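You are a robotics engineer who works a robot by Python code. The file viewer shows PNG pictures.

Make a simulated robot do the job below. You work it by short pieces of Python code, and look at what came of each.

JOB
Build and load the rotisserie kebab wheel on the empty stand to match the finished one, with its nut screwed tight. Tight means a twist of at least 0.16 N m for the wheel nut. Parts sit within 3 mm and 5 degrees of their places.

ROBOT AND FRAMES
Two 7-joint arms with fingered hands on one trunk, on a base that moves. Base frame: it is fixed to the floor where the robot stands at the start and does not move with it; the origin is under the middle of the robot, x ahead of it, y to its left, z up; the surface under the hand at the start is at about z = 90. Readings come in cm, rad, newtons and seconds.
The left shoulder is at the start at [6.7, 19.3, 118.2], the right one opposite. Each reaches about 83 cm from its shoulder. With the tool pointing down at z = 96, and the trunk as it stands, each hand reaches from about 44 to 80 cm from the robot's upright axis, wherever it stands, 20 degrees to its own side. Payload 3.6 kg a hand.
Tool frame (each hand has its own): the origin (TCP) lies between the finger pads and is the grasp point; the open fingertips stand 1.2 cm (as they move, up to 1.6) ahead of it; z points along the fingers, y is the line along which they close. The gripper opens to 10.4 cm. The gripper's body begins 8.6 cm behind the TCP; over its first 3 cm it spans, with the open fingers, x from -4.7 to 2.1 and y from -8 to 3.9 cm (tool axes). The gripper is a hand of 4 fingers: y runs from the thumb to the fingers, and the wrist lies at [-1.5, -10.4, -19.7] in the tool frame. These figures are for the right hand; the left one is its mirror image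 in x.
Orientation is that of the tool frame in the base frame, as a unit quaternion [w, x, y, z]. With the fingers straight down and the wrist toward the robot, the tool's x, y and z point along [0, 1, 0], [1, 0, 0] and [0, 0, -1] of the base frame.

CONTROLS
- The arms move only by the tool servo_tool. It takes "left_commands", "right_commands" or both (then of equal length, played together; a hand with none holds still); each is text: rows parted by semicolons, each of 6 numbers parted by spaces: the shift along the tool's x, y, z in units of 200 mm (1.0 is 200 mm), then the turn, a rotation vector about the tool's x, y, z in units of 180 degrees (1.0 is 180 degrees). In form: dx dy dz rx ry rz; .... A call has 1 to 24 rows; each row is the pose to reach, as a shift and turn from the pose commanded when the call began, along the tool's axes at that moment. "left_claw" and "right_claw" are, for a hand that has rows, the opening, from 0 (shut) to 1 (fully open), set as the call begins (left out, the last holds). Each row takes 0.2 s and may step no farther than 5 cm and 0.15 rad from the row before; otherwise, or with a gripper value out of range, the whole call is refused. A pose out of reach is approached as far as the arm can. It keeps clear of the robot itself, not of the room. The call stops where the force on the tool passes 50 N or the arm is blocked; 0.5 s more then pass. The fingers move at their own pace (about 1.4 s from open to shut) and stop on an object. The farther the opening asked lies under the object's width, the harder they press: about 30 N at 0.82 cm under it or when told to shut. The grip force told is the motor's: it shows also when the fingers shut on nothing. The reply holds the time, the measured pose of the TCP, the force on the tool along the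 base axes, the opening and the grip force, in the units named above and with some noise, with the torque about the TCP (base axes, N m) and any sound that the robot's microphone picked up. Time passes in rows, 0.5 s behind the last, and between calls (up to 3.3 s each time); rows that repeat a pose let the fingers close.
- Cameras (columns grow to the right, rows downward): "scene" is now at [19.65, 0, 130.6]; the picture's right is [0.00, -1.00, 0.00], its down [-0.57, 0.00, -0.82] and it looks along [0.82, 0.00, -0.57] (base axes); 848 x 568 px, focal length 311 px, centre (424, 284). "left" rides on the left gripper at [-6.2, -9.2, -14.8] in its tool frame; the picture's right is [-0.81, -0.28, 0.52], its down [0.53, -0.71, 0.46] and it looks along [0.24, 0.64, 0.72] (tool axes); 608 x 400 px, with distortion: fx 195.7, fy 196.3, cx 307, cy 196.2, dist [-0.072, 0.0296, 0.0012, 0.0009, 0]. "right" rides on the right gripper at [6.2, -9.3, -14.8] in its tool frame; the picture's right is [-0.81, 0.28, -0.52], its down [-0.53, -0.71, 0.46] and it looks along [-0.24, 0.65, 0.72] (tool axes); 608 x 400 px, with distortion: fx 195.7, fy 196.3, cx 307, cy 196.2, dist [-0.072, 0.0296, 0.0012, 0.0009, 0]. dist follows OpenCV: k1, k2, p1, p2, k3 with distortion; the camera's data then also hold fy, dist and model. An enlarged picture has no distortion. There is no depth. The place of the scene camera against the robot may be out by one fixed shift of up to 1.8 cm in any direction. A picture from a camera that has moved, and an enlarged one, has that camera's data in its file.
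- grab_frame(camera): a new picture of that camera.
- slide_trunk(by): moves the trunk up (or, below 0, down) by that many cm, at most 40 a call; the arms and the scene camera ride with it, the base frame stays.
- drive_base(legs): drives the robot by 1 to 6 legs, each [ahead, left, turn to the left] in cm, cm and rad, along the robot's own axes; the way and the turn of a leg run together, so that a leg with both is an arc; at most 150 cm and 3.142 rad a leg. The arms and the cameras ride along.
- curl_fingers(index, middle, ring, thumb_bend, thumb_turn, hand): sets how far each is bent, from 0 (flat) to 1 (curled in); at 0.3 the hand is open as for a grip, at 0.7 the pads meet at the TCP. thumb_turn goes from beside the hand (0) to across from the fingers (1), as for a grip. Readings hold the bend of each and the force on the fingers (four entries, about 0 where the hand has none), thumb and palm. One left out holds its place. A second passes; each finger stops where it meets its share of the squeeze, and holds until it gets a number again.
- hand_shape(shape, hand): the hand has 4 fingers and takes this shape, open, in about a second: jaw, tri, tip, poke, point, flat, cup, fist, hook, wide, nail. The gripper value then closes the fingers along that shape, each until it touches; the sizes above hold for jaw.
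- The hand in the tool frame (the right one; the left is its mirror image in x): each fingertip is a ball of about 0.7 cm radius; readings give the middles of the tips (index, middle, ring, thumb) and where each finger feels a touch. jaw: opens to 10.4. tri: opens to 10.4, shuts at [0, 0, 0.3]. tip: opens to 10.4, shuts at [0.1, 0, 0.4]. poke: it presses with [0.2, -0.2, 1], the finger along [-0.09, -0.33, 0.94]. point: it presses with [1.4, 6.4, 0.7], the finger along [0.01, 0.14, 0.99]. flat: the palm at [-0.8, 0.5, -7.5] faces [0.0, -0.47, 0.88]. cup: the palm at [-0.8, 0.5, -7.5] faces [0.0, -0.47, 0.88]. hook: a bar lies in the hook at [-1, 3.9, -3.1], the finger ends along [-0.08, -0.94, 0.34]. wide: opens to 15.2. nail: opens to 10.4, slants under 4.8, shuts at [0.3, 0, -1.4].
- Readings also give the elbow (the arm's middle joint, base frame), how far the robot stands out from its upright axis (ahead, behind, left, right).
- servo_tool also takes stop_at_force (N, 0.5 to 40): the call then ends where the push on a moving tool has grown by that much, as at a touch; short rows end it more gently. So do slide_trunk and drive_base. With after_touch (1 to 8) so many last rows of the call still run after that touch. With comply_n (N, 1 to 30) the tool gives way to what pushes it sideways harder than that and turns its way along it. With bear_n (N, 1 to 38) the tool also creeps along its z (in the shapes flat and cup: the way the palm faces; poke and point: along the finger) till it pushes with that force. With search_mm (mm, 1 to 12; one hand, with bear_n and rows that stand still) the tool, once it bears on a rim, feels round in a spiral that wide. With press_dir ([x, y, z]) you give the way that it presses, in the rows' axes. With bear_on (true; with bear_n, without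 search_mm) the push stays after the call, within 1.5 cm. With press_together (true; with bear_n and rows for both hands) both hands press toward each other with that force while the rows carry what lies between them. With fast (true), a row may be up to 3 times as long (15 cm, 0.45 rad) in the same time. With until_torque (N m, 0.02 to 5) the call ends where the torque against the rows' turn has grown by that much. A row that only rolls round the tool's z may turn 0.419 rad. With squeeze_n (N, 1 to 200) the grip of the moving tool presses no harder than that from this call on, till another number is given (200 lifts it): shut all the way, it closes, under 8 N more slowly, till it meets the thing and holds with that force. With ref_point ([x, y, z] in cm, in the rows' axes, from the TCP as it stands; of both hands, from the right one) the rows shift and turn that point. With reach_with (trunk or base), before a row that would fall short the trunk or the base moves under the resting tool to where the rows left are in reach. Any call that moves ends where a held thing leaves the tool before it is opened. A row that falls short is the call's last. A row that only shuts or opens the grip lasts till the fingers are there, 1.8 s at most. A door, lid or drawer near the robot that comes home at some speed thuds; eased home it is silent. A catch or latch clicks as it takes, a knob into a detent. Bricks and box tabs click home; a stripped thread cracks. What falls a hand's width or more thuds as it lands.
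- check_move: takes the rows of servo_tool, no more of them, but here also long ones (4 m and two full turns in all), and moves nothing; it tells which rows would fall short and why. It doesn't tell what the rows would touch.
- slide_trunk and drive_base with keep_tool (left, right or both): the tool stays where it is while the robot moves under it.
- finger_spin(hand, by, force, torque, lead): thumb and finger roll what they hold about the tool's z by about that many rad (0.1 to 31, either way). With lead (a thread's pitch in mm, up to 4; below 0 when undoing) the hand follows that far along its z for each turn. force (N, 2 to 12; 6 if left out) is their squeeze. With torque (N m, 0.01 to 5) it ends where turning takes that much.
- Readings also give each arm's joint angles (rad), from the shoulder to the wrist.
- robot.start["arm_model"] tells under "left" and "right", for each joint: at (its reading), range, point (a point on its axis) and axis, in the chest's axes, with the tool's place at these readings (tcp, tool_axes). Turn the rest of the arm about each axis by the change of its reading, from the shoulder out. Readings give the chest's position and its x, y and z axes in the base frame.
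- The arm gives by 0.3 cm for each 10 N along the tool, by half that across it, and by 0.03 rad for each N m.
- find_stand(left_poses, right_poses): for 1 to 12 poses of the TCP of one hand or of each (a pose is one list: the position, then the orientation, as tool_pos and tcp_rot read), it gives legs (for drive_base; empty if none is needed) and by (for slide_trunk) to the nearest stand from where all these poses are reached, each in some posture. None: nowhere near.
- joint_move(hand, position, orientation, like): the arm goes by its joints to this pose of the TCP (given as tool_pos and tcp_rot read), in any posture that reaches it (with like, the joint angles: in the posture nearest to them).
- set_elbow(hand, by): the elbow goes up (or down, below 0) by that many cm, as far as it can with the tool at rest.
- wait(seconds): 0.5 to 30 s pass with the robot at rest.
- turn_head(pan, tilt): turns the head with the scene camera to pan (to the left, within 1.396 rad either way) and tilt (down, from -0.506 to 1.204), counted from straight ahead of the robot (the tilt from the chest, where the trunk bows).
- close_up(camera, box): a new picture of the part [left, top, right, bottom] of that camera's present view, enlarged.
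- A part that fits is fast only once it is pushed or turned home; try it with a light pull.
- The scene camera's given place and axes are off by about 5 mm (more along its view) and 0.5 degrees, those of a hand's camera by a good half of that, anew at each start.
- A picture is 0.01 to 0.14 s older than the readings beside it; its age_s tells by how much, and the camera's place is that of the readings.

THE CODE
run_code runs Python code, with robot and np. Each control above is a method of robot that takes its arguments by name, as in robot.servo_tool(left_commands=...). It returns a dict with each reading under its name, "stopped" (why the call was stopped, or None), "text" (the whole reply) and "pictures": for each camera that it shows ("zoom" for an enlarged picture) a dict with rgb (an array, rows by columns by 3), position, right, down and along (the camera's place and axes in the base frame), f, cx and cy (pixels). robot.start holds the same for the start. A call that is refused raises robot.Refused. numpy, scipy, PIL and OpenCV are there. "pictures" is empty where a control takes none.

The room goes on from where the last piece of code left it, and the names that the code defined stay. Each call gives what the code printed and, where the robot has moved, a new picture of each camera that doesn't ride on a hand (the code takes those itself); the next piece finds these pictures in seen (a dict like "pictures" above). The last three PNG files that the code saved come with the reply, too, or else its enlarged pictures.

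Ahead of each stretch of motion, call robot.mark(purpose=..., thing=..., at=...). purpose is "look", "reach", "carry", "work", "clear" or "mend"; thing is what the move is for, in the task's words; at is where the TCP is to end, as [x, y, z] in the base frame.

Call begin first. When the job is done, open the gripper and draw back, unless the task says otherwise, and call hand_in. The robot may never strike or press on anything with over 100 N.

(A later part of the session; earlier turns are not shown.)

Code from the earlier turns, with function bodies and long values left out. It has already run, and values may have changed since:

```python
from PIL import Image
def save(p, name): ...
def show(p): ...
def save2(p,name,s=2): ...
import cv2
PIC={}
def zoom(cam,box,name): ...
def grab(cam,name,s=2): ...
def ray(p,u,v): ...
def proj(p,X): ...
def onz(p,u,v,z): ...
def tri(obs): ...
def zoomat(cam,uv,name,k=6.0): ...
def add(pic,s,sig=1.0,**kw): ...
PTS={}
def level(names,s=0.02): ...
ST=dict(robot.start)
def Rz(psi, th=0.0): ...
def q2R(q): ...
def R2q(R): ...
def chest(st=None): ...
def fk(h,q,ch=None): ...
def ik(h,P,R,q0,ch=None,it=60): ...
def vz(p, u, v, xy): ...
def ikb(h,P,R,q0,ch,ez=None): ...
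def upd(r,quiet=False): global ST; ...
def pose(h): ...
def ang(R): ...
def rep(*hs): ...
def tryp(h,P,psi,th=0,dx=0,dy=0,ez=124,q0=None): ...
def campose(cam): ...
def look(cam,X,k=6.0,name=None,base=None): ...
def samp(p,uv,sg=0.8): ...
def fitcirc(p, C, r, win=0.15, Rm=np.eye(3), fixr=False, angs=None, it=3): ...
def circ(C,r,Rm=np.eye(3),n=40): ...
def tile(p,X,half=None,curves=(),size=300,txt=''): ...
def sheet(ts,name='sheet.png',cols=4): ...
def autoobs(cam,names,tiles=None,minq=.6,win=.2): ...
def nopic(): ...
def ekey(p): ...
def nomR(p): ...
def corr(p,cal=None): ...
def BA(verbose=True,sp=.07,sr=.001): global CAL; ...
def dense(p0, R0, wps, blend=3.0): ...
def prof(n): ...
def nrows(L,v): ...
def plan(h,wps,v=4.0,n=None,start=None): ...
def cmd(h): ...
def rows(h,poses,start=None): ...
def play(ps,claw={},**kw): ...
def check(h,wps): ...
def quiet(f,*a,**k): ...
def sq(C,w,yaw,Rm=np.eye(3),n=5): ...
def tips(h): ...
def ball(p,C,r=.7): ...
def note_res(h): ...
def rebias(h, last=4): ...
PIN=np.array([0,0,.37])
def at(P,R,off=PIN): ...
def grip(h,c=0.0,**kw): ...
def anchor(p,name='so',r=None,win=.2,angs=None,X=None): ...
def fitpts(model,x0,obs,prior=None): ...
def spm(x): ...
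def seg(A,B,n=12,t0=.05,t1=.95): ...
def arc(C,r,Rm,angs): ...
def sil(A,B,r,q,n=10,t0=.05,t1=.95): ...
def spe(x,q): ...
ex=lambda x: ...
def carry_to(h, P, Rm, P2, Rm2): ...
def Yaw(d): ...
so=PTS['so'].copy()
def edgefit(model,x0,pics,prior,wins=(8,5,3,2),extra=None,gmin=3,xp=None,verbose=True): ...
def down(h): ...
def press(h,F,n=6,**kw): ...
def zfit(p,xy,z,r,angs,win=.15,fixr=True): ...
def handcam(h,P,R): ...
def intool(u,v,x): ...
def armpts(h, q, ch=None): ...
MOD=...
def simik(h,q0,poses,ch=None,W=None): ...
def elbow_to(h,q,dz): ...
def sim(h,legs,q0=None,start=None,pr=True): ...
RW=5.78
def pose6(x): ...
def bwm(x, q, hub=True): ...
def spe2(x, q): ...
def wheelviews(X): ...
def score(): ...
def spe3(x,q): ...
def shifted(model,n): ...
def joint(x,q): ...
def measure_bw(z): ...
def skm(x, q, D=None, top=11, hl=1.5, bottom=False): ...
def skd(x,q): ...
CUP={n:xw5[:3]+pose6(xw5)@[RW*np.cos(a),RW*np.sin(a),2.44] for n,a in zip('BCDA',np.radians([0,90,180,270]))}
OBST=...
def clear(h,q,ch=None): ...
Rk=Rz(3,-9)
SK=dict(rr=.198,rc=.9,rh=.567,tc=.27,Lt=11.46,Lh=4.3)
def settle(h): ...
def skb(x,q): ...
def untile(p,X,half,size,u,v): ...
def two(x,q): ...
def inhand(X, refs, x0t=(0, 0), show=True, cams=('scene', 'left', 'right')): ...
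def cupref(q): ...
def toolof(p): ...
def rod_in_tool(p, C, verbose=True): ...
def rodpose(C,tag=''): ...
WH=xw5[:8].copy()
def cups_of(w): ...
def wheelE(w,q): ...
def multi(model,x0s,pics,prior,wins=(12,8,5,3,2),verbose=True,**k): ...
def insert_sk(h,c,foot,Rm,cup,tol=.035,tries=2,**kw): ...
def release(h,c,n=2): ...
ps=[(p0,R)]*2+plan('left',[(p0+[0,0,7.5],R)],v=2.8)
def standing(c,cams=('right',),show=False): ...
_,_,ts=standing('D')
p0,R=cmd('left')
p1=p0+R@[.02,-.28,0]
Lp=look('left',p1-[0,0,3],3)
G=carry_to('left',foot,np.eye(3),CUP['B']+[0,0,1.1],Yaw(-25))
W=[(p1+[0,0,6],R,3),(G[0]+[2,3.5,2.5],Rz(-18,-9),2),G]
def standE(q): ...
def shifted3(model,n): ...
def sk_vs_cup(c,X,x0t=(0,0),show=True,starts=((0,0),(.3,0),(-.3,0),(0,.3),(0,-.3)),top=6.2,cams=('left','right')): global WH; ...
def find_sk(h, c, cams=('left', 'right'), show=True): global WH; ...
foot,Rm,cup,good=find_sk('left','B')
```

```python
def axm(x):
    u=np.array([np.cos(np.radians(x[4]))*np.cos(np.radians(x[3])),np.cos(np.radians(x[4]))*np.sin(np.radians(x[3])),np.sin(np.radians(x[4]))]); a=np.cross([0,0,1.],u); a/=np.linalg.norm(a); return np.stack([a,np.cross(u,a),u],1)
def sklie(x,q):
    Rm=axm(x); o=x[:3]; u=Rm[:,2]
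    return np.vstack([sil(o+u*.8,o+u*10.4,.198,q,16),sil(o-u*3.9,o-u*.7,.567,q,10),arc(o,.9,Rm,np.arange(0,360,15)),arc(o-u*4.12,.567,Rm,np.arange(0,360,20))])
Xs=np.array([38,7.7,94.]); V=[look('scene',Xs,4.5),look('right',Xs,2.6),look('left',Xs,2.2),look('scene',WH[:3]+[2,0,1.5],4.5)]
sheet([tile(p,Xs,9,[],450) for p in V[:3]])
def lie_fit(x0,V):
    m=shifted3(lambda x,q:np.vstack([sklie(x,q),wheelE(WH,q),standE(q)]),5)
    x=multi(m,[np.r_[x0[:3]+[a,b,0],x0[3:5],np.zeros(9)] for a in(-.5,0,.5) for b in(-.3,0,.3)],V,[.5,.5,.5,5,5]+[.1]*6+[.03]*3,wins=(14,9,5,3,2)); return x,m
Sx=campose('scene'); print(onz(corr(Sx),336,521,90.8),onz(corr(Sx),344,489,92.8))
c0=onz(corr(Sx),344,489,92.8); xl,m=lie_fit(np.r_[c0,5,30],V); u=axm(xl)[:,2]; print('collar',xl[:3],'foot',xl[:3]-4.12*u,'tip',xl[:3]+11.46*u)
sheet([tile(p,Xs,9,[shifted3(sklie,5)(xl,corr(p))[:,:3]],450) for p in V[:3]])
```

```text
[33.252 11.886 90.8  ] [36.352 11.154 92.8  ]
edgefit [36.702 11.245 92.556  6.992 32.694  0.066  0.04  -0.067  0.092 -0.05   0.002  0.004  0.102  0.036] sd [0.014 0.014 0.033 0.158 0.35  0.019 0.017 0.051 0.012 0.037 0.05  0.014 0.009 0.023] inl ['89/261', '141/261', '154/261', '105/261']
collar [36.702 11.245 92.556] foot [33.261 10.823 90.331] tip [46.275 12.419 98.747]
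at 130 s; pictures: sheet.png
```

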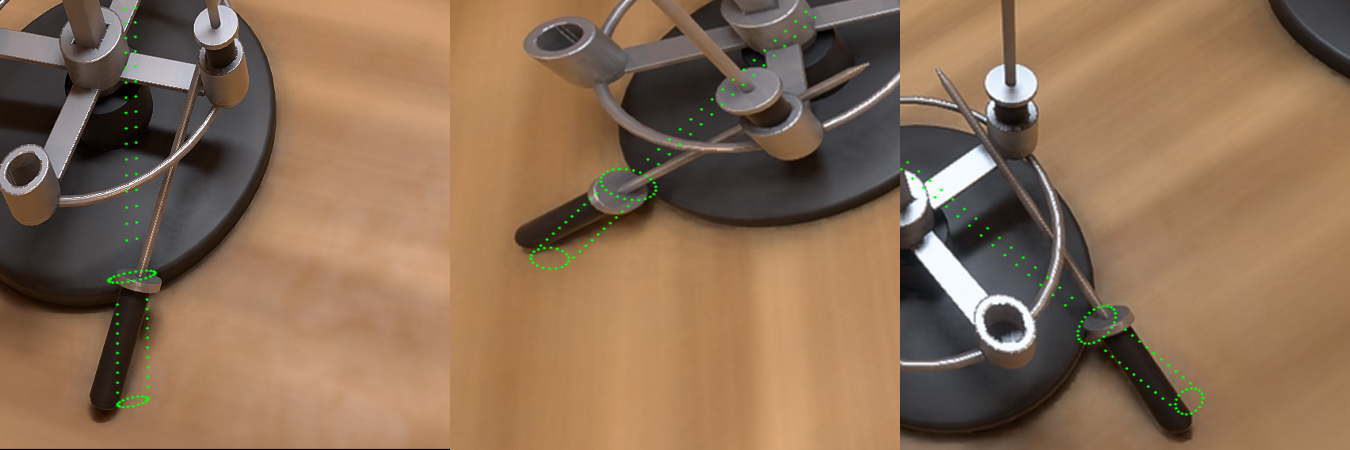

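```python
U=lambda i,u,v:(corr(V[i]),*untile(V[i],Xs,9,450,u-450*i,v))
c0,e1=tri([U(0,141,280),U(1,622,190),U(2,1108,321)]); t0,e2=tri([U(1,868,64),U(2,937,69)]); d=t0-c0; print(c0,e1,t0,e2,np.linalg.norm(d))
xl,m=lie_fit(np.r_[c0,np.degrees(np.arctan2(d[1],d[0])),np.degrees(np.arcsin(d[2]/np.linalg.norm(d)))],V); u=axm(xl)[:,2]; print('collar',xl[:3],'foot',xl[:3]-4.12*u,'tip',xl[:3]+11.46*u)
sheet([tile(p,Xs,9,[shifted3(sklie,5)(xl,corr(p))[:,:3]],400) for p in V[:3]])
def handpts(h,w,shape='tip'):
    a=w/2+.7
    S=[(-.1,a,.35,.7),(-.15,a+.5,-.45,.75),(-.2,a+.95,-1.25,.95),(-.25,a+1.5-.1*w,-2.4,.8),(-.3,3.3+.2*w,-3.55,1.0),(-.4,3.3+.1*w,-5.6,.9),(-.5,3.1,-7.8,1.2),
       (0,-a,.3,.7),(0,-a-.65,-.75,.8),(0,-a-1.3+.07*w,-1.85,1.1),(0,-a*.6-1.9,-3.6,.9),(0,-3-.23*w,-5.4,1.25),(0,-2.7,-7.6,1.7),
       (2.5,-.7,-5.7,.7),(2.6,.7,-4.3,.95),(2.7,3,-4.7,1.0),(2.8,3,-6.6,.9)]
    if shape=='tip': S+=[(.9,-.4,-5,.7),(.9,1,-3.6,.95),(1,3.3,-4.2,1.0),(1.1,3.2,-6.2,.9)]
    else: S=[(x-.75*(i<4)-.5*(4<=i<7),y,z,r) for i,(x,y,z,r) in enumerate(S)]+[(x+1.0+.3*(i>3),y,z,r) for i,(x,y,z,r) in enumerate(S[:7])]
    S+=[(x,y,z,1.5) for x in(-.6,1.3,3.2) for y,z in[(2.4,-9.3),(0,-9.5),(-2.5,-10),(-5,-11.3),(-6.5,-12)]]
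    S=np.array(S,float); S[:,0]*=1 if h=='left' else -1; return S
def line(A,B,r,n): return np.c_[np.linspace(A,B,n),np.full(n,r)]
def obstacles(placed,food=0):
    cs=cups_of(WH); O=[line(so,so+[0,0,15.3],.62,24),line(so+[0,0,15.5],so+[0,0,17.6],.3,5),line(WH[:3]+[0,0,.8],WH[:3]+[0,0,1.2],1.35,2),np.c_[circ(WH[:3]+[0,0,.2],RW,n=60),np.full(60,.2)],np.c_[circ(np.r_[so[:2],91.1],7.5,n=50),np.full(50,.8)]]
    for k,c in cs.items():
        O+=[line(c-[0,0,1.7],c-[0,0,.7],1.0,3),line(WH[:3]+[0,0,.1],c-[0,0,2.35],.45,8)]
        if k in placed: O+=[line(c,c+[0,0,13.4],.22,24),line(c+[0,0,1.2],c+[0,0,1.6],.85,2)]+([line(c+[0,0,3.4],c+[0,0,8.2],1.9,6)] if food else [])
    return np.vstack(O)
def handclear(h,P,R,w,O,shape='tip',skip=0):
    S=handpts(h,w,shape)[skip:]; X=P+S[:,:3]@R.T; D=np.linalg.norm(X[:,None]-O[None,:,:3],axis=2)-S[:,3:]-O[None,:,3]; i,j=np.unravel_index(D.argmin(),D.shape)
    return round(D.min(),2),S[i,:3].round(1).tolist(),O[j,:3].round(1).tolist(),round((X[:,2]-S[:,3]).min()-90.3,2)
pin=xl[:3]-u*1.25; print('pinch',pin); O=obstacles('BD')
for th in [0,-10,-20]:
    Rg=Rz(xl[3]-90,th); G=at(pin,Rg); print('th',th,'theta',np.degrees(np.arccos(-u@Rg[:,2])).round(),handclear('left',*G,2.4,O))
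th0=90-xl[4]
for psi in [-103,-115,-130,-145]:
    for th in [th0,th0-10]:
        G=at(cups_of(WH)['C']+[0,0,.75],Rz(psi,th)); S=handpts('left',1)
        print(psi,round(th),handclear('left',*G,2.2,O[np.linalg.norm(O[:,:2]-cups_of(WH)['C'][:2],axis=1)>.5])); tryp('left',G[0].round(1).tolist(),psi,th,ez=125)
```

```text
[36.563 10.96  92.699] [0.021 0.038 0.019] [46.052  8.216 98.696] [0.014 0.014] 11.555989674933219
edgefit [ 36.578  10.871  92.909 -16.049  30.967   0.086   0.042  -0.099   0.088  -0.045   0.012   0.004   0.098   0.032] sd [0.011 0.009 0.025 0.116 0.217 0.016 0.016 0.047 0.012 0.034 0.047 0.013 0.009 0.023] inl ['142/261', '183/261', '197/261', '118/261']
collar [36.578 10.871 92.909] foot [33.183 11.847 90.789] tip [46.021  8.154 98.805]
pinch [35.548 11.167 92.265]
th 0 theta 59.0 (np.float64(-0.69), [0.0, -3.6, -5.4], [38.0, 14.7, 97.7], np.float64(1.29))
th -10 theta 49.0 (np.float64(-1.5), [0.0, -3.6, -5.4], [38.0, 14.7, 97.7], np.float64(1.3))
th -20 theta 39.0 (np.float64(-1.75), [3.2, -5.0, -11.3], [43.7, 13.7, 102.1], np.float64(1.32))
-103 59 (np.float64(2.06), [-0.1, 1.8, 0.4], [38.0, 12.7, 96.1], np.float64(8.04))
l [37.7, 14.8, 99.3] -103 59.03341622575298 err 0.00 q [-1.13  1.75  0.46  2.42 -1.19 -0.29  0.95] el [ 15.  50. 128.]
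-103 49 (np.float64(2.07), [-0.1, 1.8, 0.4], [37.9, 13.4, 96.1], np.float64(8.06))
l [37.8, 14.8, 99.4] -103 49.03341622575298 err 0.00 q [-1.13  1.73  0.62  2.43 -0.03 -0.14 -0.  ] el [ 14.  50. 128.]
-115 59 (np.float64(2.11), [-0.1, 1.8, 0.4], [37.9, 13.4, 96.1], np.float64(8.04))
l [37.7, 14.9, 99.3] -115 59.03341622575298 err 0.00 q [-1.13  1.72  0.56  2.31  0.4   0.19 -0.69] el [ 14.  50. 128.]
-115 49 (np.float64(2.13), [-0.1, 1.8, 0.4], [37.9, 13.4, 96.1], np.float64(8.06))
l [37.8, 14.9, 99.4] -115 49.03341622575298 err 0.00 q [-1.13  1.73  0.69  2.32 -0.82  0.19  0.73] el [ 14.  50. 128.]
-130 59 (np.float64(2.18), [0.0, -1.8, 0.3], [38.6, 16.3, 96.1], np.float64(8.04))
l [37.8, 14.9, 99.3] -130 59.03341622575298 err 0.00 q [-1.13  1.79  0.63  2.14 -0.13  0.49 -0.2 ] el [ 16.  49. 129.]
-130 49 (np.float64(2.19), [0.0, -1.8, 0.3], [38.6, 16.3, 96.1], np.float64(8.06))
l [37.8, 14.9, 99.4] -130 49.03341622575298 err 0.00 q [-1.13  1.8   0.74  2.17 -0.53  0.5   0.37] el [ 17.  49. 129.]
-145 59 (np.float64(2.28), [0.0, -1.8, 0.3], [38.8, 14.6, 96.0], np.float64(8.04))
l [37.9, 15.0, 99.3] -145 59.03341622575298 err 0.00 q [-1.13  1.92  0.65  1.97 -0.17  0.78 -0.21] el [ 20.  48. 129.]
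-145 49 (np.float64(2.29), [0.0, -1.8, 0.3], [38.8, 14.6, 96.0], np.float64(8.06))
l [37.9, 15.0, 99.4] -145 49.03341622575298 err 0.00 q [-1.13  1.93  0.76  2.01 -0.43  0.77  0.19] el [ 20.  48. 130.]
at 130 s; pictures: sheet.png
```

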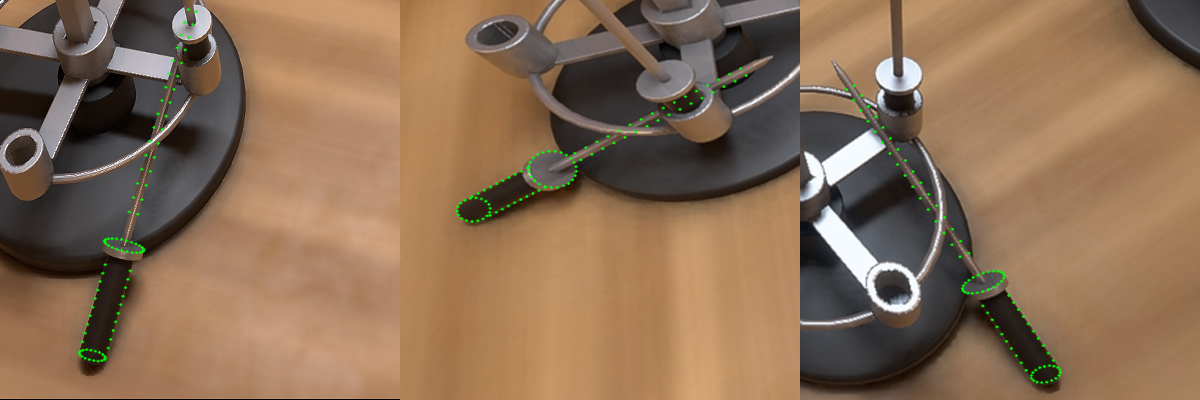

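```python
for back in [1.25,1.6]:
    pin=xl[:3]-u*back
    for th in [10,15,20,25]:
        G=at(pin,Rz(xl[3]-90,th)); print(back,th,handclear('left',*G,2.0,O))
back=1.4; TH=18; pin=xl[:3]-u*back; hd=np.array([np.cos(np.radians(xl[3])),np.sin(np.radians(xl[3])),0]); e0=xl[4]; psi0=xl[3]-90
def skpose(d,z,e,dpsi=0): return at(np.r_[(pin-hd*d)[:2],z],Rz(psi0+dpsi,TH+e-e0))
Gg=skpose(0,pin[2],e0); Cc=cups_of(WH)['C']
EX=[skpose(0.3,pin[2]+.15,e0-1),skpose(2,92.15,25.9),skpose(3.5,92.0,23.3),skpose(5.1,91.95,20.8),skpose(5.8,92.2,14),skpose(7,92.6,9,-22)]
for G in EX:
    uu=G[1]@(Gg[1].T@u); P=G[0]+G[1]@PIN; S=line(P-uu*(4.12-back),P+uu*(11.3+back),.2,80); O2=O[(O[:,3]<.5)|(O[:,3]==1.0)]
    D=np.linalg.norm(S[:,None,:3]-O2[None,:,:3],axis=2)-.2-np.where(O2[:,3]==.45,.3,O2[:,3]); print(handclear('left',*G,1.1,O)[::3],'rod clear %.2f'%D.min(),O2[D.min(0).argmin()].round(1),'foot z %.2f'%(P[2]-uu[2]*(4.12-back)-.567*np.sqrt(1-uu[2]**2)))
Gi=at(Cc+[0,0,4.12-back+.9],Rz(-128,TH+90-e0)); p0,R=cmd('left')
def clear(h,q,ch=None):
    S=armpts(h,q,ch); O=np.vstack([MOD,OBST['rack'],OBST['stand']])
    dm=(np.linalg.norm(S[:,None,:3]-O[None],axis=2)-S[:,3:]).min()
    return min(dm,(S[:,2]-S[:,3]).min()-90.3 if h=='left' else 99),(60.5-(S[:,:2]@[.225,.974]+S[:,3])).min()
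OBST['rack']=np.linspace(PTS['sk1c']-[0,0,4],PTS['sk1c']+[0,0,11.46],6)
OBST['stand']=np.vstack([np.linspace(so,so+[0,0,17.8],8)]+[np.linspace(CUP[k],CUP[k]+[0,0,13.6],6) for k in 'BD'])
WA=[(p0+[0,0,7.5],R,2),([36,18,114],Rz(-75,5),4),(Gg[0]+[-2,.5,9],Gg[1],3),(Gg[0]-Gg[1][:,2]*3,Gg[1],1),Gg]
sim('left',[WA,EX,[at([30,13,97],Rz(-128,40)),at([34.5,14.2,103],Gi[1]),Gi],[(Gi[0]-[0,0,3],Gi[1])]])
print(handclear('left',Gi[0]-[0,0,3],Gi[1],2.2,O)); nopic()
```

```text
1.25 10 (np.float64(-0.19), [0.0, -1.7, 0.3], [36.2, 13.2, 91.1], np.float64(1.27))
1.25 15 (np.float64(-0.19), [0.0, -1.7, 0.3], [36.2, 13.2, 91.1], np.float64(1.26))
1.25 20 (np.float64(-0.2), [0.0, -1.7, 0.3], [36.2, 13.2, 91.1], np.float64(1.25))
1.25 25 (np.float64(-0.2), [0.0, -1.7, 0.3], [36.2, 13.2, 91.1], np.float64(1.24))
1.6 10 (np.float64(-0.31), [0.0, -1.7, 0.3], [36.2, 13.2, 91.1], np.float64(1.09))
1.6 15 (np.float64(-0.31), [0.0, -1.7, 0.3], [36.2, 13.2, 91.1], np.float64(1.08))
1.6 20 (np.float64(-0.3), [0.0, -1.7, 0.3], [36.2, 13.2, 91.1], np.float64(1.07))
1.6 25 (np.float64(-0.31), [0.0, -1.7, 0.3], [36.2, 13.2, 91.1], np.float64(1.06))
(np.float64(0.08), np.float64(1.33)) rod clear -0.05 [42.6  7.9 97.1  1. ] foot z 90.49
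(np.float64(1.12), np.float64(1.15)) rod clear -0.04 [42.6  7.9 97.1  1. ] foot z 90.45
(np.float64(2.42), np.float64(1.0)) rod clear -0.03 [42.6  7.9 97.1  1. ] foot z 90.40
(np.float64(3.92), np.float64(0.96)) rod clear 0.25 [39.7  9.5 96.1  0.2] foot z 90.45
(np.float64(4.27), np.float64(1.22)) rod clear 0.90 [42.7  8.8 95.9  0.4] foot z 90.99
(np.float64(4.57), np.float64(1.63)) rod clear 3.83 [40.6  8.8 96.1  0.2] foot z 91.61
 -> [35.3 11.2 92.5] [-106.   18.   -0.] model 3.4 curtain 3.0 err 0.000 margin j1 0.05 el [ 28.  43. 132.] q [-1.1   2.24  0.57  2.23  1.34 -0.15 -0.74]
 -> [28.7 13.1 93. ] [-128.   -4.    0.] model 1.8 curtain 5.3 err 0.001 margin j1 0.02 el [ 31.  40. 132.] q [-1.13  2.36  0.67  2.13  2.19 -0.67 -1.52]
 -> [ 37.8  15.  102.1] [-128.   77.   -0.] model 2.1 curtain 3.0 err 0.001 margin j1 0.02 el [  3.  46. 113.] q [-0.21  1.    0.    2.13  2.29 -0.85 -2.97]
 -> [37.8 15.  99.1] [-128.   77.   -0.] model 3.3 curtain 8.9 err 0.000 margin j7 0.02 el [  2.  43. 110.] q [-0.19  0.88 -0.01  2.05  2.19 -0.94 -2.98]
(np.float64(0.48), [-0.1, 1.8, 0.4], [38.0, 14.7, 97.7], np.float64(7.9))
at 130 s; pictures: none.png
```

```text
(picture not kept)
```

```python
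def disc(x,q):
    a0=np.degrees(np.arctan2(*(q['position']-so)[1::-1])); I=np.eye(3)
    return np.vstack([arc(np.r_[so[:2],x[1]],x[0]-.1,I,a0+np.arange(115,246,6)),arc(np.r_[so[:2],90.45],x[0]-.05,I,a0+np.arange(-60,61,6))])
xd=edgefit(disc,[8,91.6],[PIC['S_sock'],PIC['R_sock'],PIC['L_sock'],PIC['Z3'],PIC['R1'],PIC['L1']],[.5,.5],wins=(14,8,4,2))
print('boss foot',zfit(PIC['S_sock'],so,91.7,1.625,np.arange(130,280,4),.3))
for psi in [-95,-105,-115]:
    Gi=at(Cc+[0,0,4.12-back+.9],Rz(psi,TH+90-e0)); print(psi)
    sim('left',[WA,EX,[at([30,13,97],Rz(-120,40)),at([34.5,14.2,103],Gi[1]),Gi],[(Gi[0]-[0,0,3],Gi[1])]])
    check('left',WA+EX+[at([30,13,97],Rz(-120,40)),at([34.5,14.2,103],Gi[1]),Gi,(Gi[0]-[0,0,3],Gi[1])])
nopic()
```

```text
edgefit [ 7.521 90.959] sd [0.012 0.022] inl ['10/43', '7/43', '7/43', '27/43', '33/43', '27/43']
boss foot (array([43.679, 13.663, 91.747]), 1.625, np.float64(0.7368421052631579))
-95
 -> [35.3 11.2 92.5] [-106.   18.   -0.] model 3.4 curtain 3.0 err 0.000 margin j1 0.05 el [ 28.  43. 132.] q [-1.1   2.24  0.57  2.23  1.34 -0.15 -0.74]
 -> [28.7 13.1 93. ] [-128.   -4.    0.] model 1.8 curtain 5.3 err 0.001 margin j1 0.02 el [ 31.  40. 132.] q [-1.13  2.36  0.67  2.13  2.19 -0.67 -1.52]
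 -> [ 37.7  14.8 102.1] [-95.  77.  -0.] model 2.2 curtain 3.0 err 0.063 margin j1 0.02 el [ -2.  45. 114.] q [-0.49  0.98 -0.1   2.46  0.49 -0.07 -1.32]
 -> [37.7 14.8 99.1] [-95.  77.  -0.] model 3.3 curtain 9.6 err 0.000 margin j4 0.10 el [ -2.  45. 113.] q [-0.44  0.96 -0.2   2.37  0.46  0.01 -1.35]
left hand would fall short: row 13, 15 (row 13: joint 4 at its end (1 is at the shoulder); short by 6.0 cm and 0.716 rad; another posture of the arm reaches the last pose; with reach_with the robot looks for a place from which the rows are in reach)
left fingertips at the last pose, as now bent (base frame): [[38.1, 14.1, 98.8], [32.7, 15.5, 101.1], [32.3, 15.8, 102.9], [38.1, 15.5, 99.1]]
-105
 -> [35.3 11.2 92.5] [-106.   18.   -0.] model 3.4 curtain 3.0 err 0.000 margin j1 0.05 el [ 28.  43. 132.] q [-1.1   2.24  0.57  2.23  1.34 -0.15 -0.74]
 -> [28.7 13.1 93. ] [-128.   -4.    0.] model 1.8 curtain 5.3 err 0.001 margin j1 0.02 el [ 31.  40. 132.] q [-1.13  2.36  0.67  2.13  2.19 -0.67 -1.52]
 -> [ 37.7  14.8 102.1] [-105.   77.   -0.] model 2.2 curtain 3.0 err 0.019 margin j4 0.02 el [ -1.  46. 115.] q [-0.48  1.03 -0.01  2.38  2.21 -0.23 -2.96]
 -> [37.7 14.8 99.1] [-105.   77.   -0.] model 3.3 curtain 9.2 err 0.000 margin j7 0.02 el [ -2.  44. 112.] q [-0.44  0.91 -0.05  2.29  2.13 -0.33 -2.98]
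every row is in reach
left fingertips at the last pose, as now bent (base frame): [[38.0, 14.2, 98.8], [32.9, 16.5, 101.1], [32.5, 16.8, 103.0], [38.2, 15.6, 99.1]]
-115
 -> [35.3 11.2 92.5] [-106.   18.   -0.] model 3.4 curtain 3.0 err 0.000 margin j1 0.05 el [ 28.  43. 132.] q [-1.1   2.24  0.57  2.23  1.34 -0.15 -0.74]
 -> [28.7 13.1 93. ] [-128.   -4.    0.] model 1.8 curtain 5.3 err 0.001 margin j1 0.02 el [ 31.  40. 132.] q [-1.13  2.36  0.67  2.13  2.19 -0.67 -1.52]
 -> [ 37.7  14.9 102.1] [-115.   77.   -0.] model 2.2 curtain 3.0 err 0.001 margin j7 0.02 el [  0.  46. 114.] q [-0.4   1.01  0.04  2.28  2.26 -0.52 -2.97]
 -> [37.7 14.9 99.1] [-115.   77.   -0.] model 3.3 curtain 9.3 err 0.000 margin j7 0.02 el [ -1.  44. 111.] q [-0.36  0.89  0.    2.19  2.17 -0.61 -2.98]
every row is in reach
left fingertips at the last pose, as now bent (base frame): [[37.9, 14.2, 98.8], [33.3, 17.4, 101.1], [33.0, 17.7, 103.0], [38.3, 15.5, 99.1]]
at 130 s; pictures: scene, none.png
```

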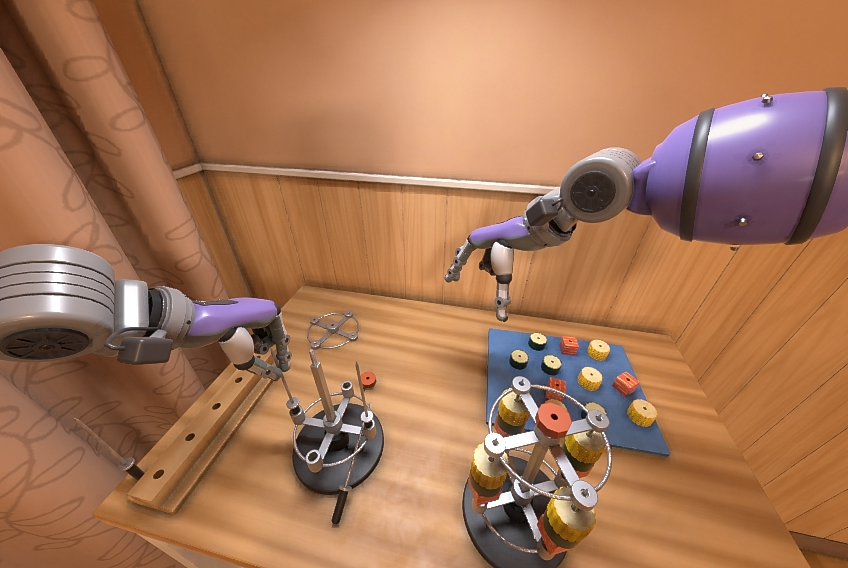

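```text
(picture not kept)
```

```python
import inspect
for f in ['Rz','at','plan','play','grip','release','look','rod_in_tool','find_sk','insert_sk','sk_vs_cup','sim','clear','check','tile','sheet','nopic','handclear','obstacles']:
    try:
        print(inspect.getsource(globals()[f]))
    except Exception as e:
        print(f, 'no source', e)
```

```text
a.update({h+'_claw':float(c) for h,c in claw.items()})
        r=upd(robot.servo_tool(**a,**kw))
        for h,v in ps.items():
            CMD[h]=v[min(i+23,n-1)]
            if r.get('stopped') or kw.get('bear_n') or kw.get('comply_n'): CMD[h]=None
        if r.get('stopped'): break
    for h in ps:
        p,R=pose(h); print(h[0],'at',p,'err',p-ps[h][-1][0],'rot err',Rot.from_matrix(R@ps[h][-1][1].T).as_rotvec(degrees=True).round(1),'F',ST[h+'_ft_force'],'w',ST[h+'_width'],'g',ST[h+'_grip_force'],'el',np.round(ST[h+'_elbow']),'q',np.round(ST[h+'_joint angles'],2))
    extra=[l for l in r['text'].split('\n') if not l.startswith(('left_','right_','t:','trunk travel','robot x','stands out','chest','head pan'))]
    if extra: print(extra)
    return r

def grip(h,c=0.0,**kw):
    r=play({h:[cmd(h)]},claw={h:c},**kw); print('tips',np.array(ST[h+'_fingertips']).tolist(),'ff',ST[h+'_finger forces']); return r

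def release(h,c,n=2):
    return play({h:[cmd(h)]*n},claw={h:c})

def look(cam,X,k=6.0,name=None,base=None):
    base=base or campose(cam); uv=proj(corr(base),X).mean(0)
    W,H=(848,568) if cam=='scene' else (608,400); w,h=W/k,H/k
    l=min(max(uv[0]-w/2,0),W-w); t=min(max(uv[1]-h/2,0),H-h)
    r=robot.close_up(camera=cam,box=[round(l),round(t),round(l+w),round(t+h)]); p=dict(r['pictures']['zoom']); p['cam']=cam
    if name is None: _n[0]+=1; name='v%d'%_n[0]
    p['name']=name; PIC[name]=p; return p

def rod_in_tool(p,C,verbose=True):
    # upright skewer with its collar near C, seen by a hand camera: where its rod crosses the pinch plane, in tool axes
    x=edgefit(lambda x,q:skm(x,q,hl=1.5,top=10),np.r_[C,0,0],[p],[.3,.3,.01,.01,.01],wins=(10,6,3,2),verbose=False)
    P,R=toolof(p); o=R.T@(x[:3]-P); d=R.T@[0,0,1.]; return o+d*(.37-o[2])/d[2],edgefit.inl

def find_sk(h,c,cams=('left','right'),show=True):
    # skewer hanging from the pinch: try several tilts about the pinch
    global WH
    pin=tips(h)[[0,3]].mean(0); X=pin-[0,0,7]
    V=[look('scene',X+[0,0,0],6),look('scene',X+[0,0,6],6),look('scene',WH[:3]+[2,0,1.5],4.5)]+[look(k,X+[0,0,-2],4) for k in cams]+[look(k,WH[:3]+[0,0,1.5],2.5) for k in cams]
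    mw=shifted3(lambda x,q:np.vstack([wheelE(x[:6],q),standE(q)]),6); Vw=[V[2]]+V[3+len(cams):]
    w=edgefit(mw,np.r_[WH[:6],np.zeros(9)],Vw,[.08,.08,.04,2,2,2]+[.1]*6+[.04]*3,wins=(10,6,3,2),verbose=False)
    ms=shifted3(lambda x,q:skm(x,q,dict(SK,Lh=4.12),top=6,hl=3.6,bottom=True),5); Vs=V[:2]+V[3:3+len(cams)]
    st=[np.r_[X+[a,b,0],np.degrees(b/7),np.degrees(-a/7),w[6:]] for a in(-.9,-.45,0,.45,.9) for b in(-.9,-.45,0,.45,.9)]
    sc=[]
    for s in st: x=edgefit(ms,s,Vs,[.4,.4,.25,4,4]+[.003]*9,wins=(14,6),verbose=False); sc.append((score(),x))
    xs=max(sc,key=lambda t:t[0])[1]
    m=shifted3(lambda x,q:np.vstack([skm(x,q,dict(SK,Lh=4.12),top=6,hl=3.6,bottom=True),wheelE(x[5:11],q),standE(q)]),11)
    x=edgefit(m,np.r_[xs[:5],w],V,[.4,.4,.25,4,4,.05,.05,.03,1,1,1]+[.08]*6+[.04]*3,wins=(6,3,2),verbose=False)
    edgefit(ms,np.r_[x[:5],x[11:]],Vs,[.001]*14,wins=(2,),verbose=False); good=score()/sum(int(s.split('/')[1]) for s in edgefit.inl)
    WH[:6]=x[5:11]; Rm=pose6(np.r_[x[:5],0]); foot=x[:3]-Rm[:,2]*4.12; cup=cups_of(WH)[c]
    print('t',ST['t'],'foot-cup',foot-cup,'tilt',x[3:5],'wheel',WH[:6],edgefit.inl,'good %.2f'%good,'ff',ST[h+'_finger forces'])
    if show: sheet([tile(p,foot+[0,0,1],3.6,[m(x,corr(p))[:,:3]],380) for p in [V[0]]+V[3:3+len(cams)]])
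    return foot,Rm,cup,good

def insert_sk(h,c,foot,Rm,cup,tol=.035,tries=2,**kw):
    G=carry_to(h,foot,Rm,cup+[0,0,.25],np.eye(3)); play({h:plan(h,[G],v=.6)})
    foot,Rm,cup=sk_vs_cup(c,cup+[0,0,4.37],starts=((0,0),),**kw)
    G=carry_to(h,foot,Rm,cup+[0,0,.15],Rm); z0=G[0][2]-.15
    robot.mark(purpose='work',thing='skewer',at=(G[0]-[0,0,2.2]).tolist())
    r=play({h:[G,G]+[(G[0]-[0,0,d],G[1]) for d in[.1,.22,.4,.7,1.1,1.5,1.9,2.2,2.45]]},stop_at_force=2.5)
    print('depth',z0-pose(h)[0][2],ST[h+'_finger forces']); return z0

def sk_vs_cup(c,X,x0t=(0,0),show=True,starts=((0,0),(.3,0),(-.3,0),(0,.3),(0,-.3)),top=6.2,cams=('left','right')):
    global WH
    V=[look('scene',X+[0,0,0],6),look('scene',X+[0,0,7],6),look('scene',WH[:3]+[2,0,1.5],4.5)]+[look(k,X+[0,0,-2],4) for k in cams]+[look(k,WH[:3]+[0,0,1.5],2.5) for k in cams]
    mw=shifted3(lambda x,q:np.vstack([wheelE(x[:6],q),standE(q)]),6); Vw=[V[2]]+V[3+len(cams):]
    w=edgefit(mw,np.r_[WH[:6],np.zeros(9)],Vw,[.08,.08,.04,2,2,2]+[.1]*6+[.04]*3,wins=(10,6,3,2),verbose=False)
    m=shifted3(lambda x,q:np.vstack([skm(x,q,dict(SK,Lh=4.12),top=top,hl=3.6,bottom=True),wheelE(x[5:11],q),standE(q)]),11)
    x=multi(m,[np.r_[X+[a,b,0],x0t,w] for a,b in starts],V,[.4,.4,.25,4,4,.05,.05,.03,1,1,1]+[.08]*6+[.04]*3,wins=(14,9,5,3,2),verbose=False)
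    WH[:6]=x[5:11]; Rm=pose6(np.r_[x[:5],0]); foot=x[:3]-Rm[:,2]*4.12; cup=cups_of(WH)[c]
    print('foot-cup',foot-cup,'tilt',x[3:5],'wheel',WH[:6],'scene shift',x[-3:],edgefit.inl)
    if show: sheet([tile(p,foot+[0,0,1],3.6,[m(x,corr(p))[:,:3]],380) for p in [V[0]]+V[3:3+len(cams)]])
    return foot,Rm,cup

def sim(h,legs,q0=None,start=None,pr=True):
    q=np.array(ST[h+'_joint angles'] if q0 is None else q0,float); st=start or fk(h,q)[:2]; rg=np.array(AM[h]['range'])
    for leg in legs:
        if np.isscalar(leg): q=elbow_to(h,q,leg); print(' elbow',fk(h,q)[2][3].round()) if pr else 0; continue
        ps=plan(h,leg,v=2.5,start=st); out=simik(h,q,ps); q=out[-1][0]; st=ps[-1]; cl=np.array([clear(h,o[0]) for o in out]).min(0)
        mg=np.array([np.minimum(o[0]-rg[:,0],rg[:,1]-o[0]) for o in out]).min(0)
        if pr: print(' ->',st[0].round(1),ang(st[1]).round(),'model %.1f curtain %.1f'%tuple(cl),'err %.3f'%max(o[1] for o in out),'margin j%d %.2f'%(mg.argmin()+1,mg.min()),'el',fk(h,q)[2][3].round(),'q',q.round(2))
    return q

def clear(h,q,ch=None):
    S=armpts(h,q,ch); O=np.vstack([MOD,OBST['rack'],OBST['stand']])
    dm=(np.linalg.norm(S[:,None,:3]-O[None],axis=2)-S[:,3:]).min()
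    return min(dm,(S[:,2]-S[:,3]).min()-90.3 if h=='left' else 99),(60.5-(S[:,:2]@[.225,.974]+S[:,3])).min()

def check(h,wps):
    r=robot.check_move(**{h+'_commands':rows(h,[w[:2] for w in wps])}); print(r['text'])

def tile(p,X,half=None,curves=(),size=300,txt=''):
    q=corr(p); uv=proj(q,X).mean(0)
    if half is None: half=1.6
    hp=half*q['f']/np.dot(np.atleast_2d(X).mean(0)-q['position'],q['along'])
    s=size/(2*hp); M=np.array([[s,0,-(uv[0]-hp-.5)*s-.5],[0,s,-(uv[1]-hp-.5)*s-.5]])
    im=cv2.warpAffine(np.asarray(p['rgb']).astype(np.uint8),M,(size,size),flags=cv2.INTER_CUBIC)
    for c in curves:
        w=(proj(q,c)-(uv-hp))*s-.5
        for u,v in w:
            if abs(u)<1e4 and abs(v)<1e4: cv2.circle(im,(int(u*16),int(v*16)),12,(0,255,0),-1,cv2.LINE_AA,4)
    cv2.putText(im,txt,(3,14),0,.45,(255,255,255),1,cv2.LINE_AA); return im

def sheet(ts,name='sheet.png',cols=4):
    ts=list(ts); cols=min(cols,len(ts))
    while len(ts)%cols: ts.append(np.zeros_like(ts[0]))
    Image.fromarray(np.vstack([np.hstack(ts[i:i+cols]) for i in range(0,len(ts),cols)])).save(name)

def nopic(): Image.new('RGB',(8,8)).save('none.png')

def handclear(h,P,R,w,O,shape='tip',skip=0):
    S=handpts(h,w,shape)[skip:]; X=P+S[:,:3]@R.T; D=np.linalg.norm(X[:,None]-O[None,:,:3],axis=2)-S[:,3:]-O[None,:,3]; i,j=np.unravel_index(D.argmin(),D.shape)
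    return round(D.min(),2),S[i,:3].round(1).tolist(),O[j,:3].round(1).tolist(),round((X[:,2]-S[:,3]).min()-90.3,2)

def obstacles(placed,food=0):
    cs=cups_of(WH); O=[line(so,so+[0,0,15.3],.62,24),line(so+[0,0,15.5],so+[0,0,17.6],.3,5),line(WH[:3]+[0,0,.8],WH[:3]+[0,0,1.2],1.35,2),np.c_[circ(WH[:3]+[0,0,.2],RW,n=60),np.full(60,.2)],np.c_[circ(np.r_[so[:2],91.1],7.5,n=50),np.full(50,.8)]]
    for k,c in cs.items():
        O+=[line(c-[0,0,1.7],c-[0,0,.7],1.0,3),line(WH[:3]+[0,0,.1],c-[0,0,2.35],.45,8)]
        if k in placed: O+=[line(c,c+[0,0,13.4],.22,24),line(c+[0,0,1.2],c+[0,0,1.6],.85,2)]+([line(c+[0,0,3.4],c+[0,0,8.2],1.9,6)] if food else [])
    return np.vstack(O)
at 130 s; pictures: none, as the robot has not moved
```

```python
print(back,TH,pin,xl,u)
print('Gg',Gg[0],ang(Gg[1]))
for w in WA: print('WA',np.round(w[0],2),ang(w[1]).round(1),w[2:] )
for w in EX: print('EX',np.round(w[0],2),ang(w[1]).round(1),w[2:])
print(Cc,Gi[0],ang(Gi[1]))
print(pose('left')[0],ang(pose('left')[1]),ST['left_width'],ST['left_joint angles'])
ps=[grab(c) for c in ('scene','left','right')]
ims=[cv2.resize(np.asarray(p['rgb']).astype(np.uint8),(912,600)) for p in ps]
Image.fromarray(ims[0]).save('a.png');Image.fromarray(np.hstack(ims[1:])).save('b.png')
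```

```text
1.4 18 [35.424 11.203 92.188] [ 36.578  10.871  92.909 -16.049  30.967   0.086   0.042  -0.099   0.088  -0.045   0.012   0.004   0.098   0.032] [ 0.824 -0.237  0.515]
Gg [35.314 11.234 92.54 ] [-106.049   18.      -0.   ]
WA [ 44.83  19.3  115.27] [-21.9 -10.6  -4.1] (2,)
WA [ 36  18 114] [-75.   5.  -0.] (4,)
WA [ 33.31  11.73 101.54] [-106.   18.   -0.] (3,)
WA [34.42 11.49 95.39] [-106.   18.   -0.] (1,)
WA [35.31 11.23 92.54] [-106.   18.   -0.] ()
EX [35.03 11.32 92.69] [-106.   17.   -0.] ()
EX [33.42 11.78 92.51] [-106.    12.9    0. ] ()
EX [32.   12.19 92.36] [-106.    10.3    0. ] ()
EX [30.47 12.63 92.32] [-106.     7.8    0. ] ()
EX [29.84 12.81 92.57] [-106.    1.   -0.] ()
EX [28.72 13.12 92.97] [-128.   -4.    0.] ()
[38.036 14.738 98.368] [ 37.709  14.891 102.071] [-115.      77.033   -0.   ]
[ 44.85  19.27 107.77] [-21.834 -10.375  -4.068] 0.03 [-0.471, 1.943, 0.452, 2.297, 1.157, -0.515, 0.916]
Traceback (most recent call last):
  File "code97", line 7, in <module>
    ps=[grab(c) for c in ('scene','left','right')]
        ~~~~^^^
TypeError: grab() missing 1 required positional argument: 'name'
at 130 s; pictures: none, as the robot has not moved
```

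```python
ps=[campose(c) for c in ('scene','left','right')]
ims=[cv2.resize(np.asarray(p['rgb']).astype(np.uint8),(912,600)) for p in ps]
Image.fromarray(ims[0]).save('a.png');Image.fromarray(np.hstack(ims[1:])).save('b.png')
z=look('scene',np.array([40,12,95.]),4)
Image.fromarray(np.asarray(z['rgb']).astype(np.uint8)).save('c.png')
```

```text
at 130 s; pictures: a.png, b.png, c.png
```

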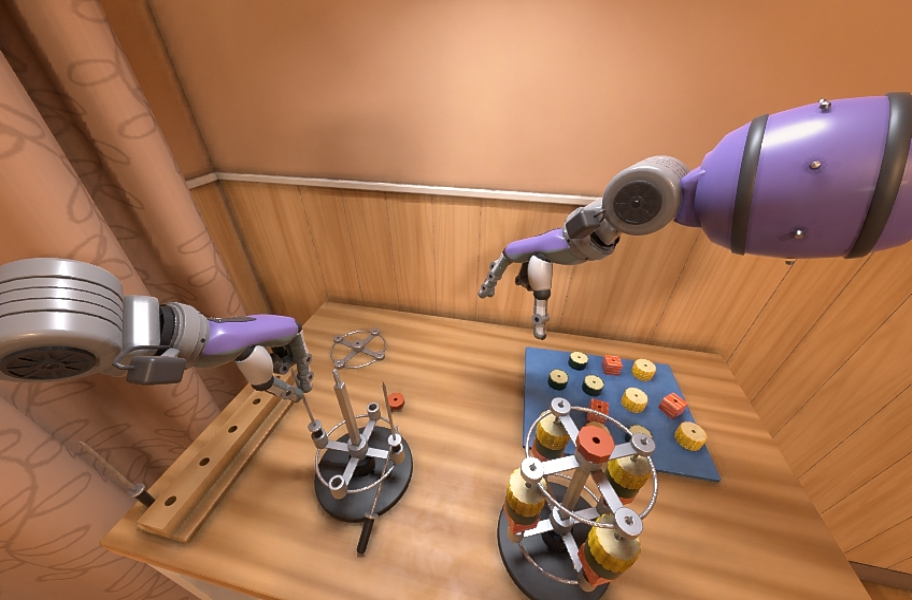

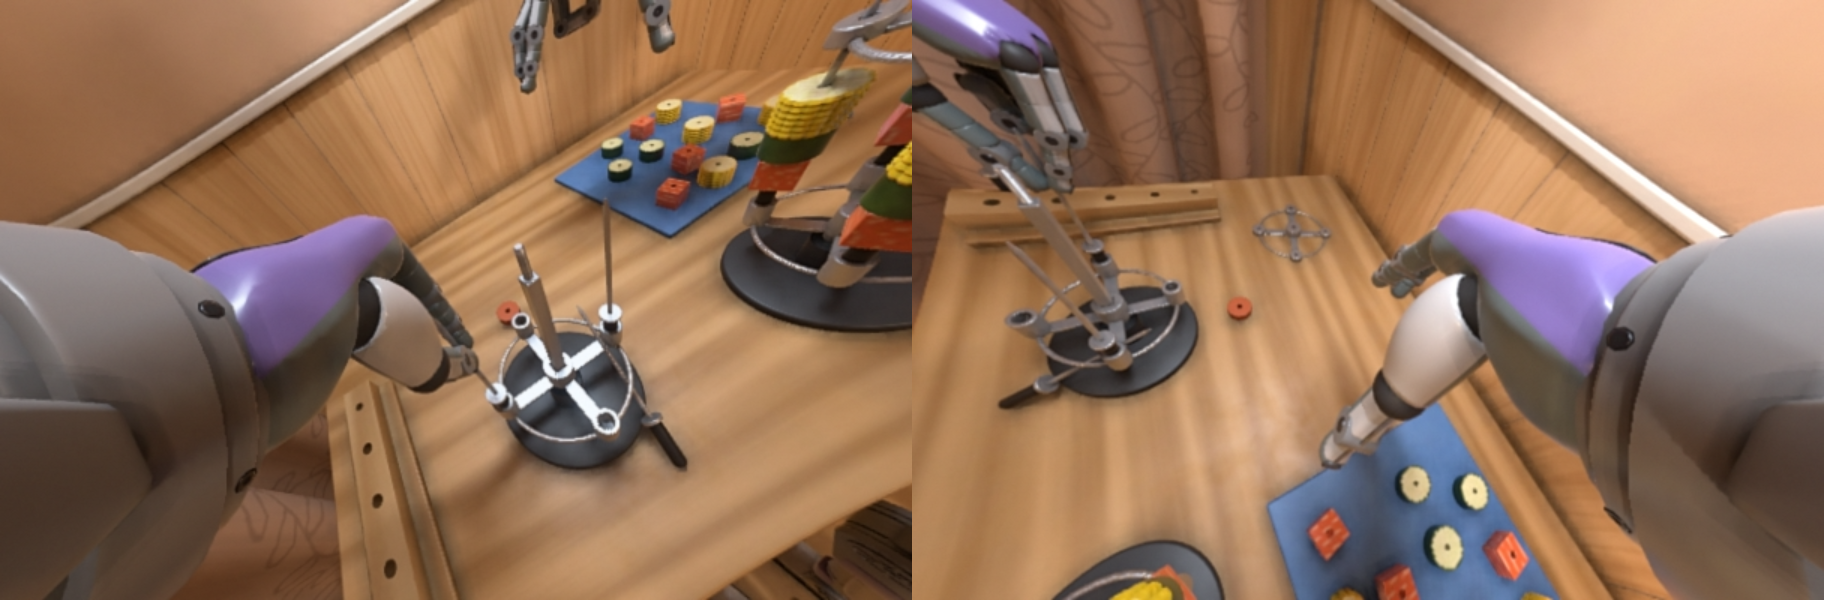

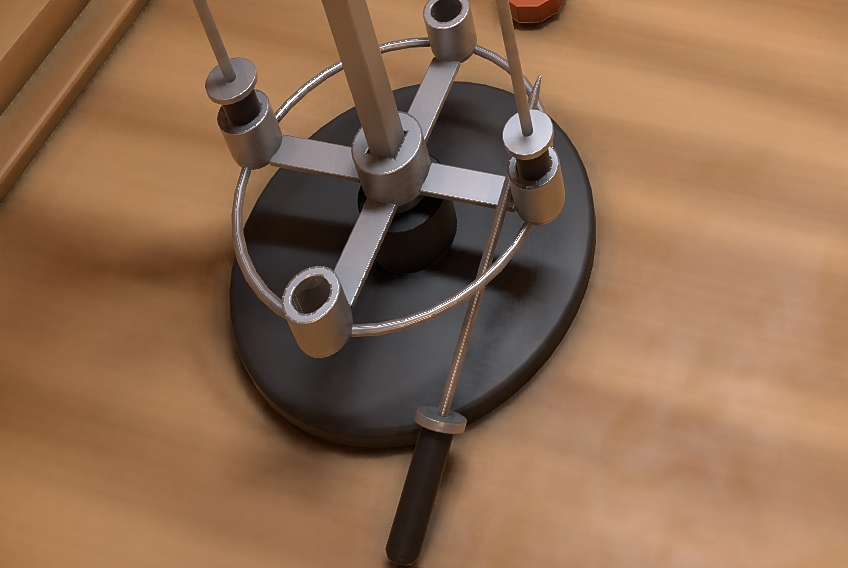

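```python
print(PIN, psi0, e0, hd)
back=1.05; pin=xl[:3]-u*back; Gg=at(pin,Rz(psi0,TH)); zt=Gg[1][:,2]
WA2=[WA[0],WA[1],(Gg[0]-zt*9+[0.8,0,0.4],Gg[1],3),(Gg[0]-zt*2.2,Gg[1])]
O=obstacles('BD')
ps=plan('left',WA2,v=1.0)
for P,R in ps[::3]: print(P.round(1),ang(R).round(),handclear('left',P,R,2.0,O))
print('grasp',handclear('left',*Gg,2.0,O),handclear('left',*Gg,1.13,O))
q=sim('left',[WA2,[Gg]])
nopic()
```

```text
[0.   0.   0.37] -106.04920401493133 30.96658377424702 [ 0.961 -0.276  0.   ]
[ 44.8  19.3 108. ] [-22. -11.  -4.] (np.float64(0.57), [0.9, 1.0, -3.6], [44.8, 19.3, 111.3], np.float64(16.6))
[ 44.8  19.3 110.2] [-22. -11.  -4.] (np.float64(0.78), [0.0, -1.7, 0.3], [44.8, 19.3, 109.5], np.float64(18.81))
[ 44.8  19.3 113.2] [-22. -11.  -4.] (np.float64(0.98), [0.0, -1.7, 0.3], [44.8, 19.3, 111.9], np.float64(21.77))
[ 44.1  19.2 114.9] [-26.  -9.  -4.] (np.float64(2.14), [-0.1, 1.7, 0.4], [44.8, 19.3, 111.9], np.float64(23.44))
[ 43.2  19.1 115. ] [-32.  -7.  -5.] (np.float64(2.3), [-0.1, 1.7, 0.4], [44.8, 19.3, 111.9], np.float64(23.58))
[ 42.2  18.9 114.9] [-38.  -6.  -4.] (np.float64(2.54), [-0.1, 1.7, 0.4], [44.8, 19.3, 111.9], np.float64(23.46))
[ 41.3  18.8 114.8] [-43.  -4.  -4.] (np.float64(3.05), [-0.1, 1.7, 0.4], [44.8, 19.3, 111.9], np.float64(23.34))
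[ 40.4  18.6 114.6] [-49.  -2.  -4.] (np.float64(3.69), [-0.1, 1.7, 0.4], [43.7, 13.7, 112.4], np.float64(23.22))
[ 39.5  18.5 114.5] [-54.  -1.  -3.] (np.float64(3.97), [-0.2, 2.6, -1.2], [43.7, 13.7, 112.4], np.float64(23.08))
[ 38.6  18.3 114.3] [-60.   1.  -3.] (np.float64(4.37), [-0.2, 2.6, -1.2], [43.7, 13.7, 112.4], np.float64(22.87))
[ 37.7  18.1 113.9] [-65.   3.  -2.] (np.float64(4.89), [-0.2, 2.6, -1.2], [43.7, 13.7, 112.4], np.float64(22.51))
[ 36.9  17.7 113.3] [-71.   4.  -2.] (np.float64(5.5), [-0.2, 2.6, -1.2], [43.7, 13.7, 112.4], np.float64(21.97))
[ 36.2  17.3 112.5] [-76.   6.  -1.] (np.float64(5.76), [2.7, 3.0, -4.7], [43.7, 13.7, 112.4], np.float64(21.16))
[ 35.5  16.6 111.2] [-82.   8.  -1.] (np.float64(5.6), [2.7, 3.0, -4.7], [43.7, 13.7, 112.4], np.float64(19.86))
[ 35.1  15.6 109.2] [-87.  10.  -1.] (np.float64(5.61), [2.7, 3.0, -4.7], [43.7, 13.7, 112.4], np.float64(17.89))
[ 34.7  14.6 107.1] [-92.  12.  -1.] (np.float64(6.0), [2.6, 0.7, -4.3], [43.7, 13.7, 110.1], np.float64(15.8))
[ 34.4  13.6 105.1] [-98.  15.  -1.] (np.float64(6.16), [0.0, -1.7, 0.3], [38.0, 14.7, 97.7], np.float64(13.71))
[ 34.   12.5 102.7] [-103.   17.   -0.] (np.float64(4.26), [0.0, -1.7, 0.3], [38.0, 14.7, 97.7], np.float64(11.36))
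[34.1 11.8 99.9] [-106.   18.   -0.] (np.float64(2.41), [0.0, -1.7, 0.3], [38.0, 14.7, 97.7], np.float64(8.5))
[34.6 11.5 97. ] [-106.   18.    0.] (np.float64(1.31), [0.0, -2.9, -1.8], [38.0, 14.7, 97.7], np.float64(5.6))
[34.9 11.4 95. ] [-106.   18.    0.] (np.float64(0.82), [0.0, -2.9, -1.8], [38.0, 14.7, 96.7], np.float64(3.66))
grasp (np.float64(-0.1), [0.0, -1.7, 0.3], [36.2, 13.2, 91.1], np.float64(1.36)) (np.float64(-0.13), [0.0, -1.3, 0.3], [36.3, 12.2, 91.1], np.float64(1.36))
 -> [34.9 11.3 94.8] [-106.   18.   -0.] model 3.4 curtain 3.0 err 0.001 margin j4 0.07 el [ 27.  43. 133.] q [-1.01  2.22  0.53  2.29  1.43 -0.17 -0.79]
 -> [35.6 11.2 92.7] [-106.   18.   -0.] model 5.0 curtain 5.6 err 0.000 margin j1 0.06 el [ 28.  42. 132.] q [-1.09  2.26  0.56  2.22  1.38 -0.14 -0.76]
at 130 s; pictures: none.png
```

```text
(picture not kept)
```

```python
robot.mark(purpose='clear',thing='skewer',at=WA2[0][0].tolist())
release('left',.19,n=2)
robot.mark(purpose='mend',thing='fallen skewer',at=WA2[-1][0].tolist())
r=play({'left':plan('left',WA2,v=3.2)})
V=[look('scene',xl[:3],6),look('scene',WH[:3]+[2,0,1.5],4.5),look('left',xl[:3],3.5),look('left',WH[:3],2.2),look('right',xl[:3],5),look('right',WH[:3]+[0,0,1.5],2.5)]
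x,m=lie_fit(xl,V); print(x)
T=tips('left')[[0,3]]; print(T)
sheet([tile(p,pin+[0,0,1],5,[m(x,corr(p))[:,:3],T],460) for p in (V[0],V[2],V[4])])
```

```text
l at [ 44.85  19.27 107.78] err [ 0.018 -0.031  0.014] rot err [ 0.3 -0.1  0.1] F [0.1, -0.5, 0.3] w 2.05 g 0.2 el [ 17.  48. 137.] q [-0.47  1.94  0.45  2.3   1.16 -0.52  0.92]
["left joints allow a turn about the tool's z of: [0.0, -2.269]"]
l at [35.08 11.29 94.75] err [ 0.131 -0.049 -0.063] rot err [ 0.  -0.  -0.1] F [0.1, -0.5, 0.5] w 2.09 g 0.1 el [ 27.  43. 133.] q [-1.04  2.22  0.55  2.27  1.46 -0.17 -0.83]
["left joints allow a turn about the tool's z of: [0.0, 0.0]"]
edgefit [ 36.532  10.943  92.837 -15.459  29.759  -0.141  -0.16   -0.024   0.08   -0.058  -0.009  -0.011   0.03    0.014] sd [0.01  0.008 0.014 0.082 0.118 0.018 0.015 0.015 0.01  0.028 0.041 0.015 0.01  0.023] inl ['25/261', '113/261', '90/261', '161/261', '94/261', '208/261']
[ 36.532  10.943  92.837 -15.459  29.759  -0.141  -0.16   -0.024   0.08   -0.058  -0.009  -0.011   0.03    0.014]
[[34.754  9.583 94.413]
 [35.656 12.955 94.474]]
at 137 s; pictures: scene, sheet.png
```

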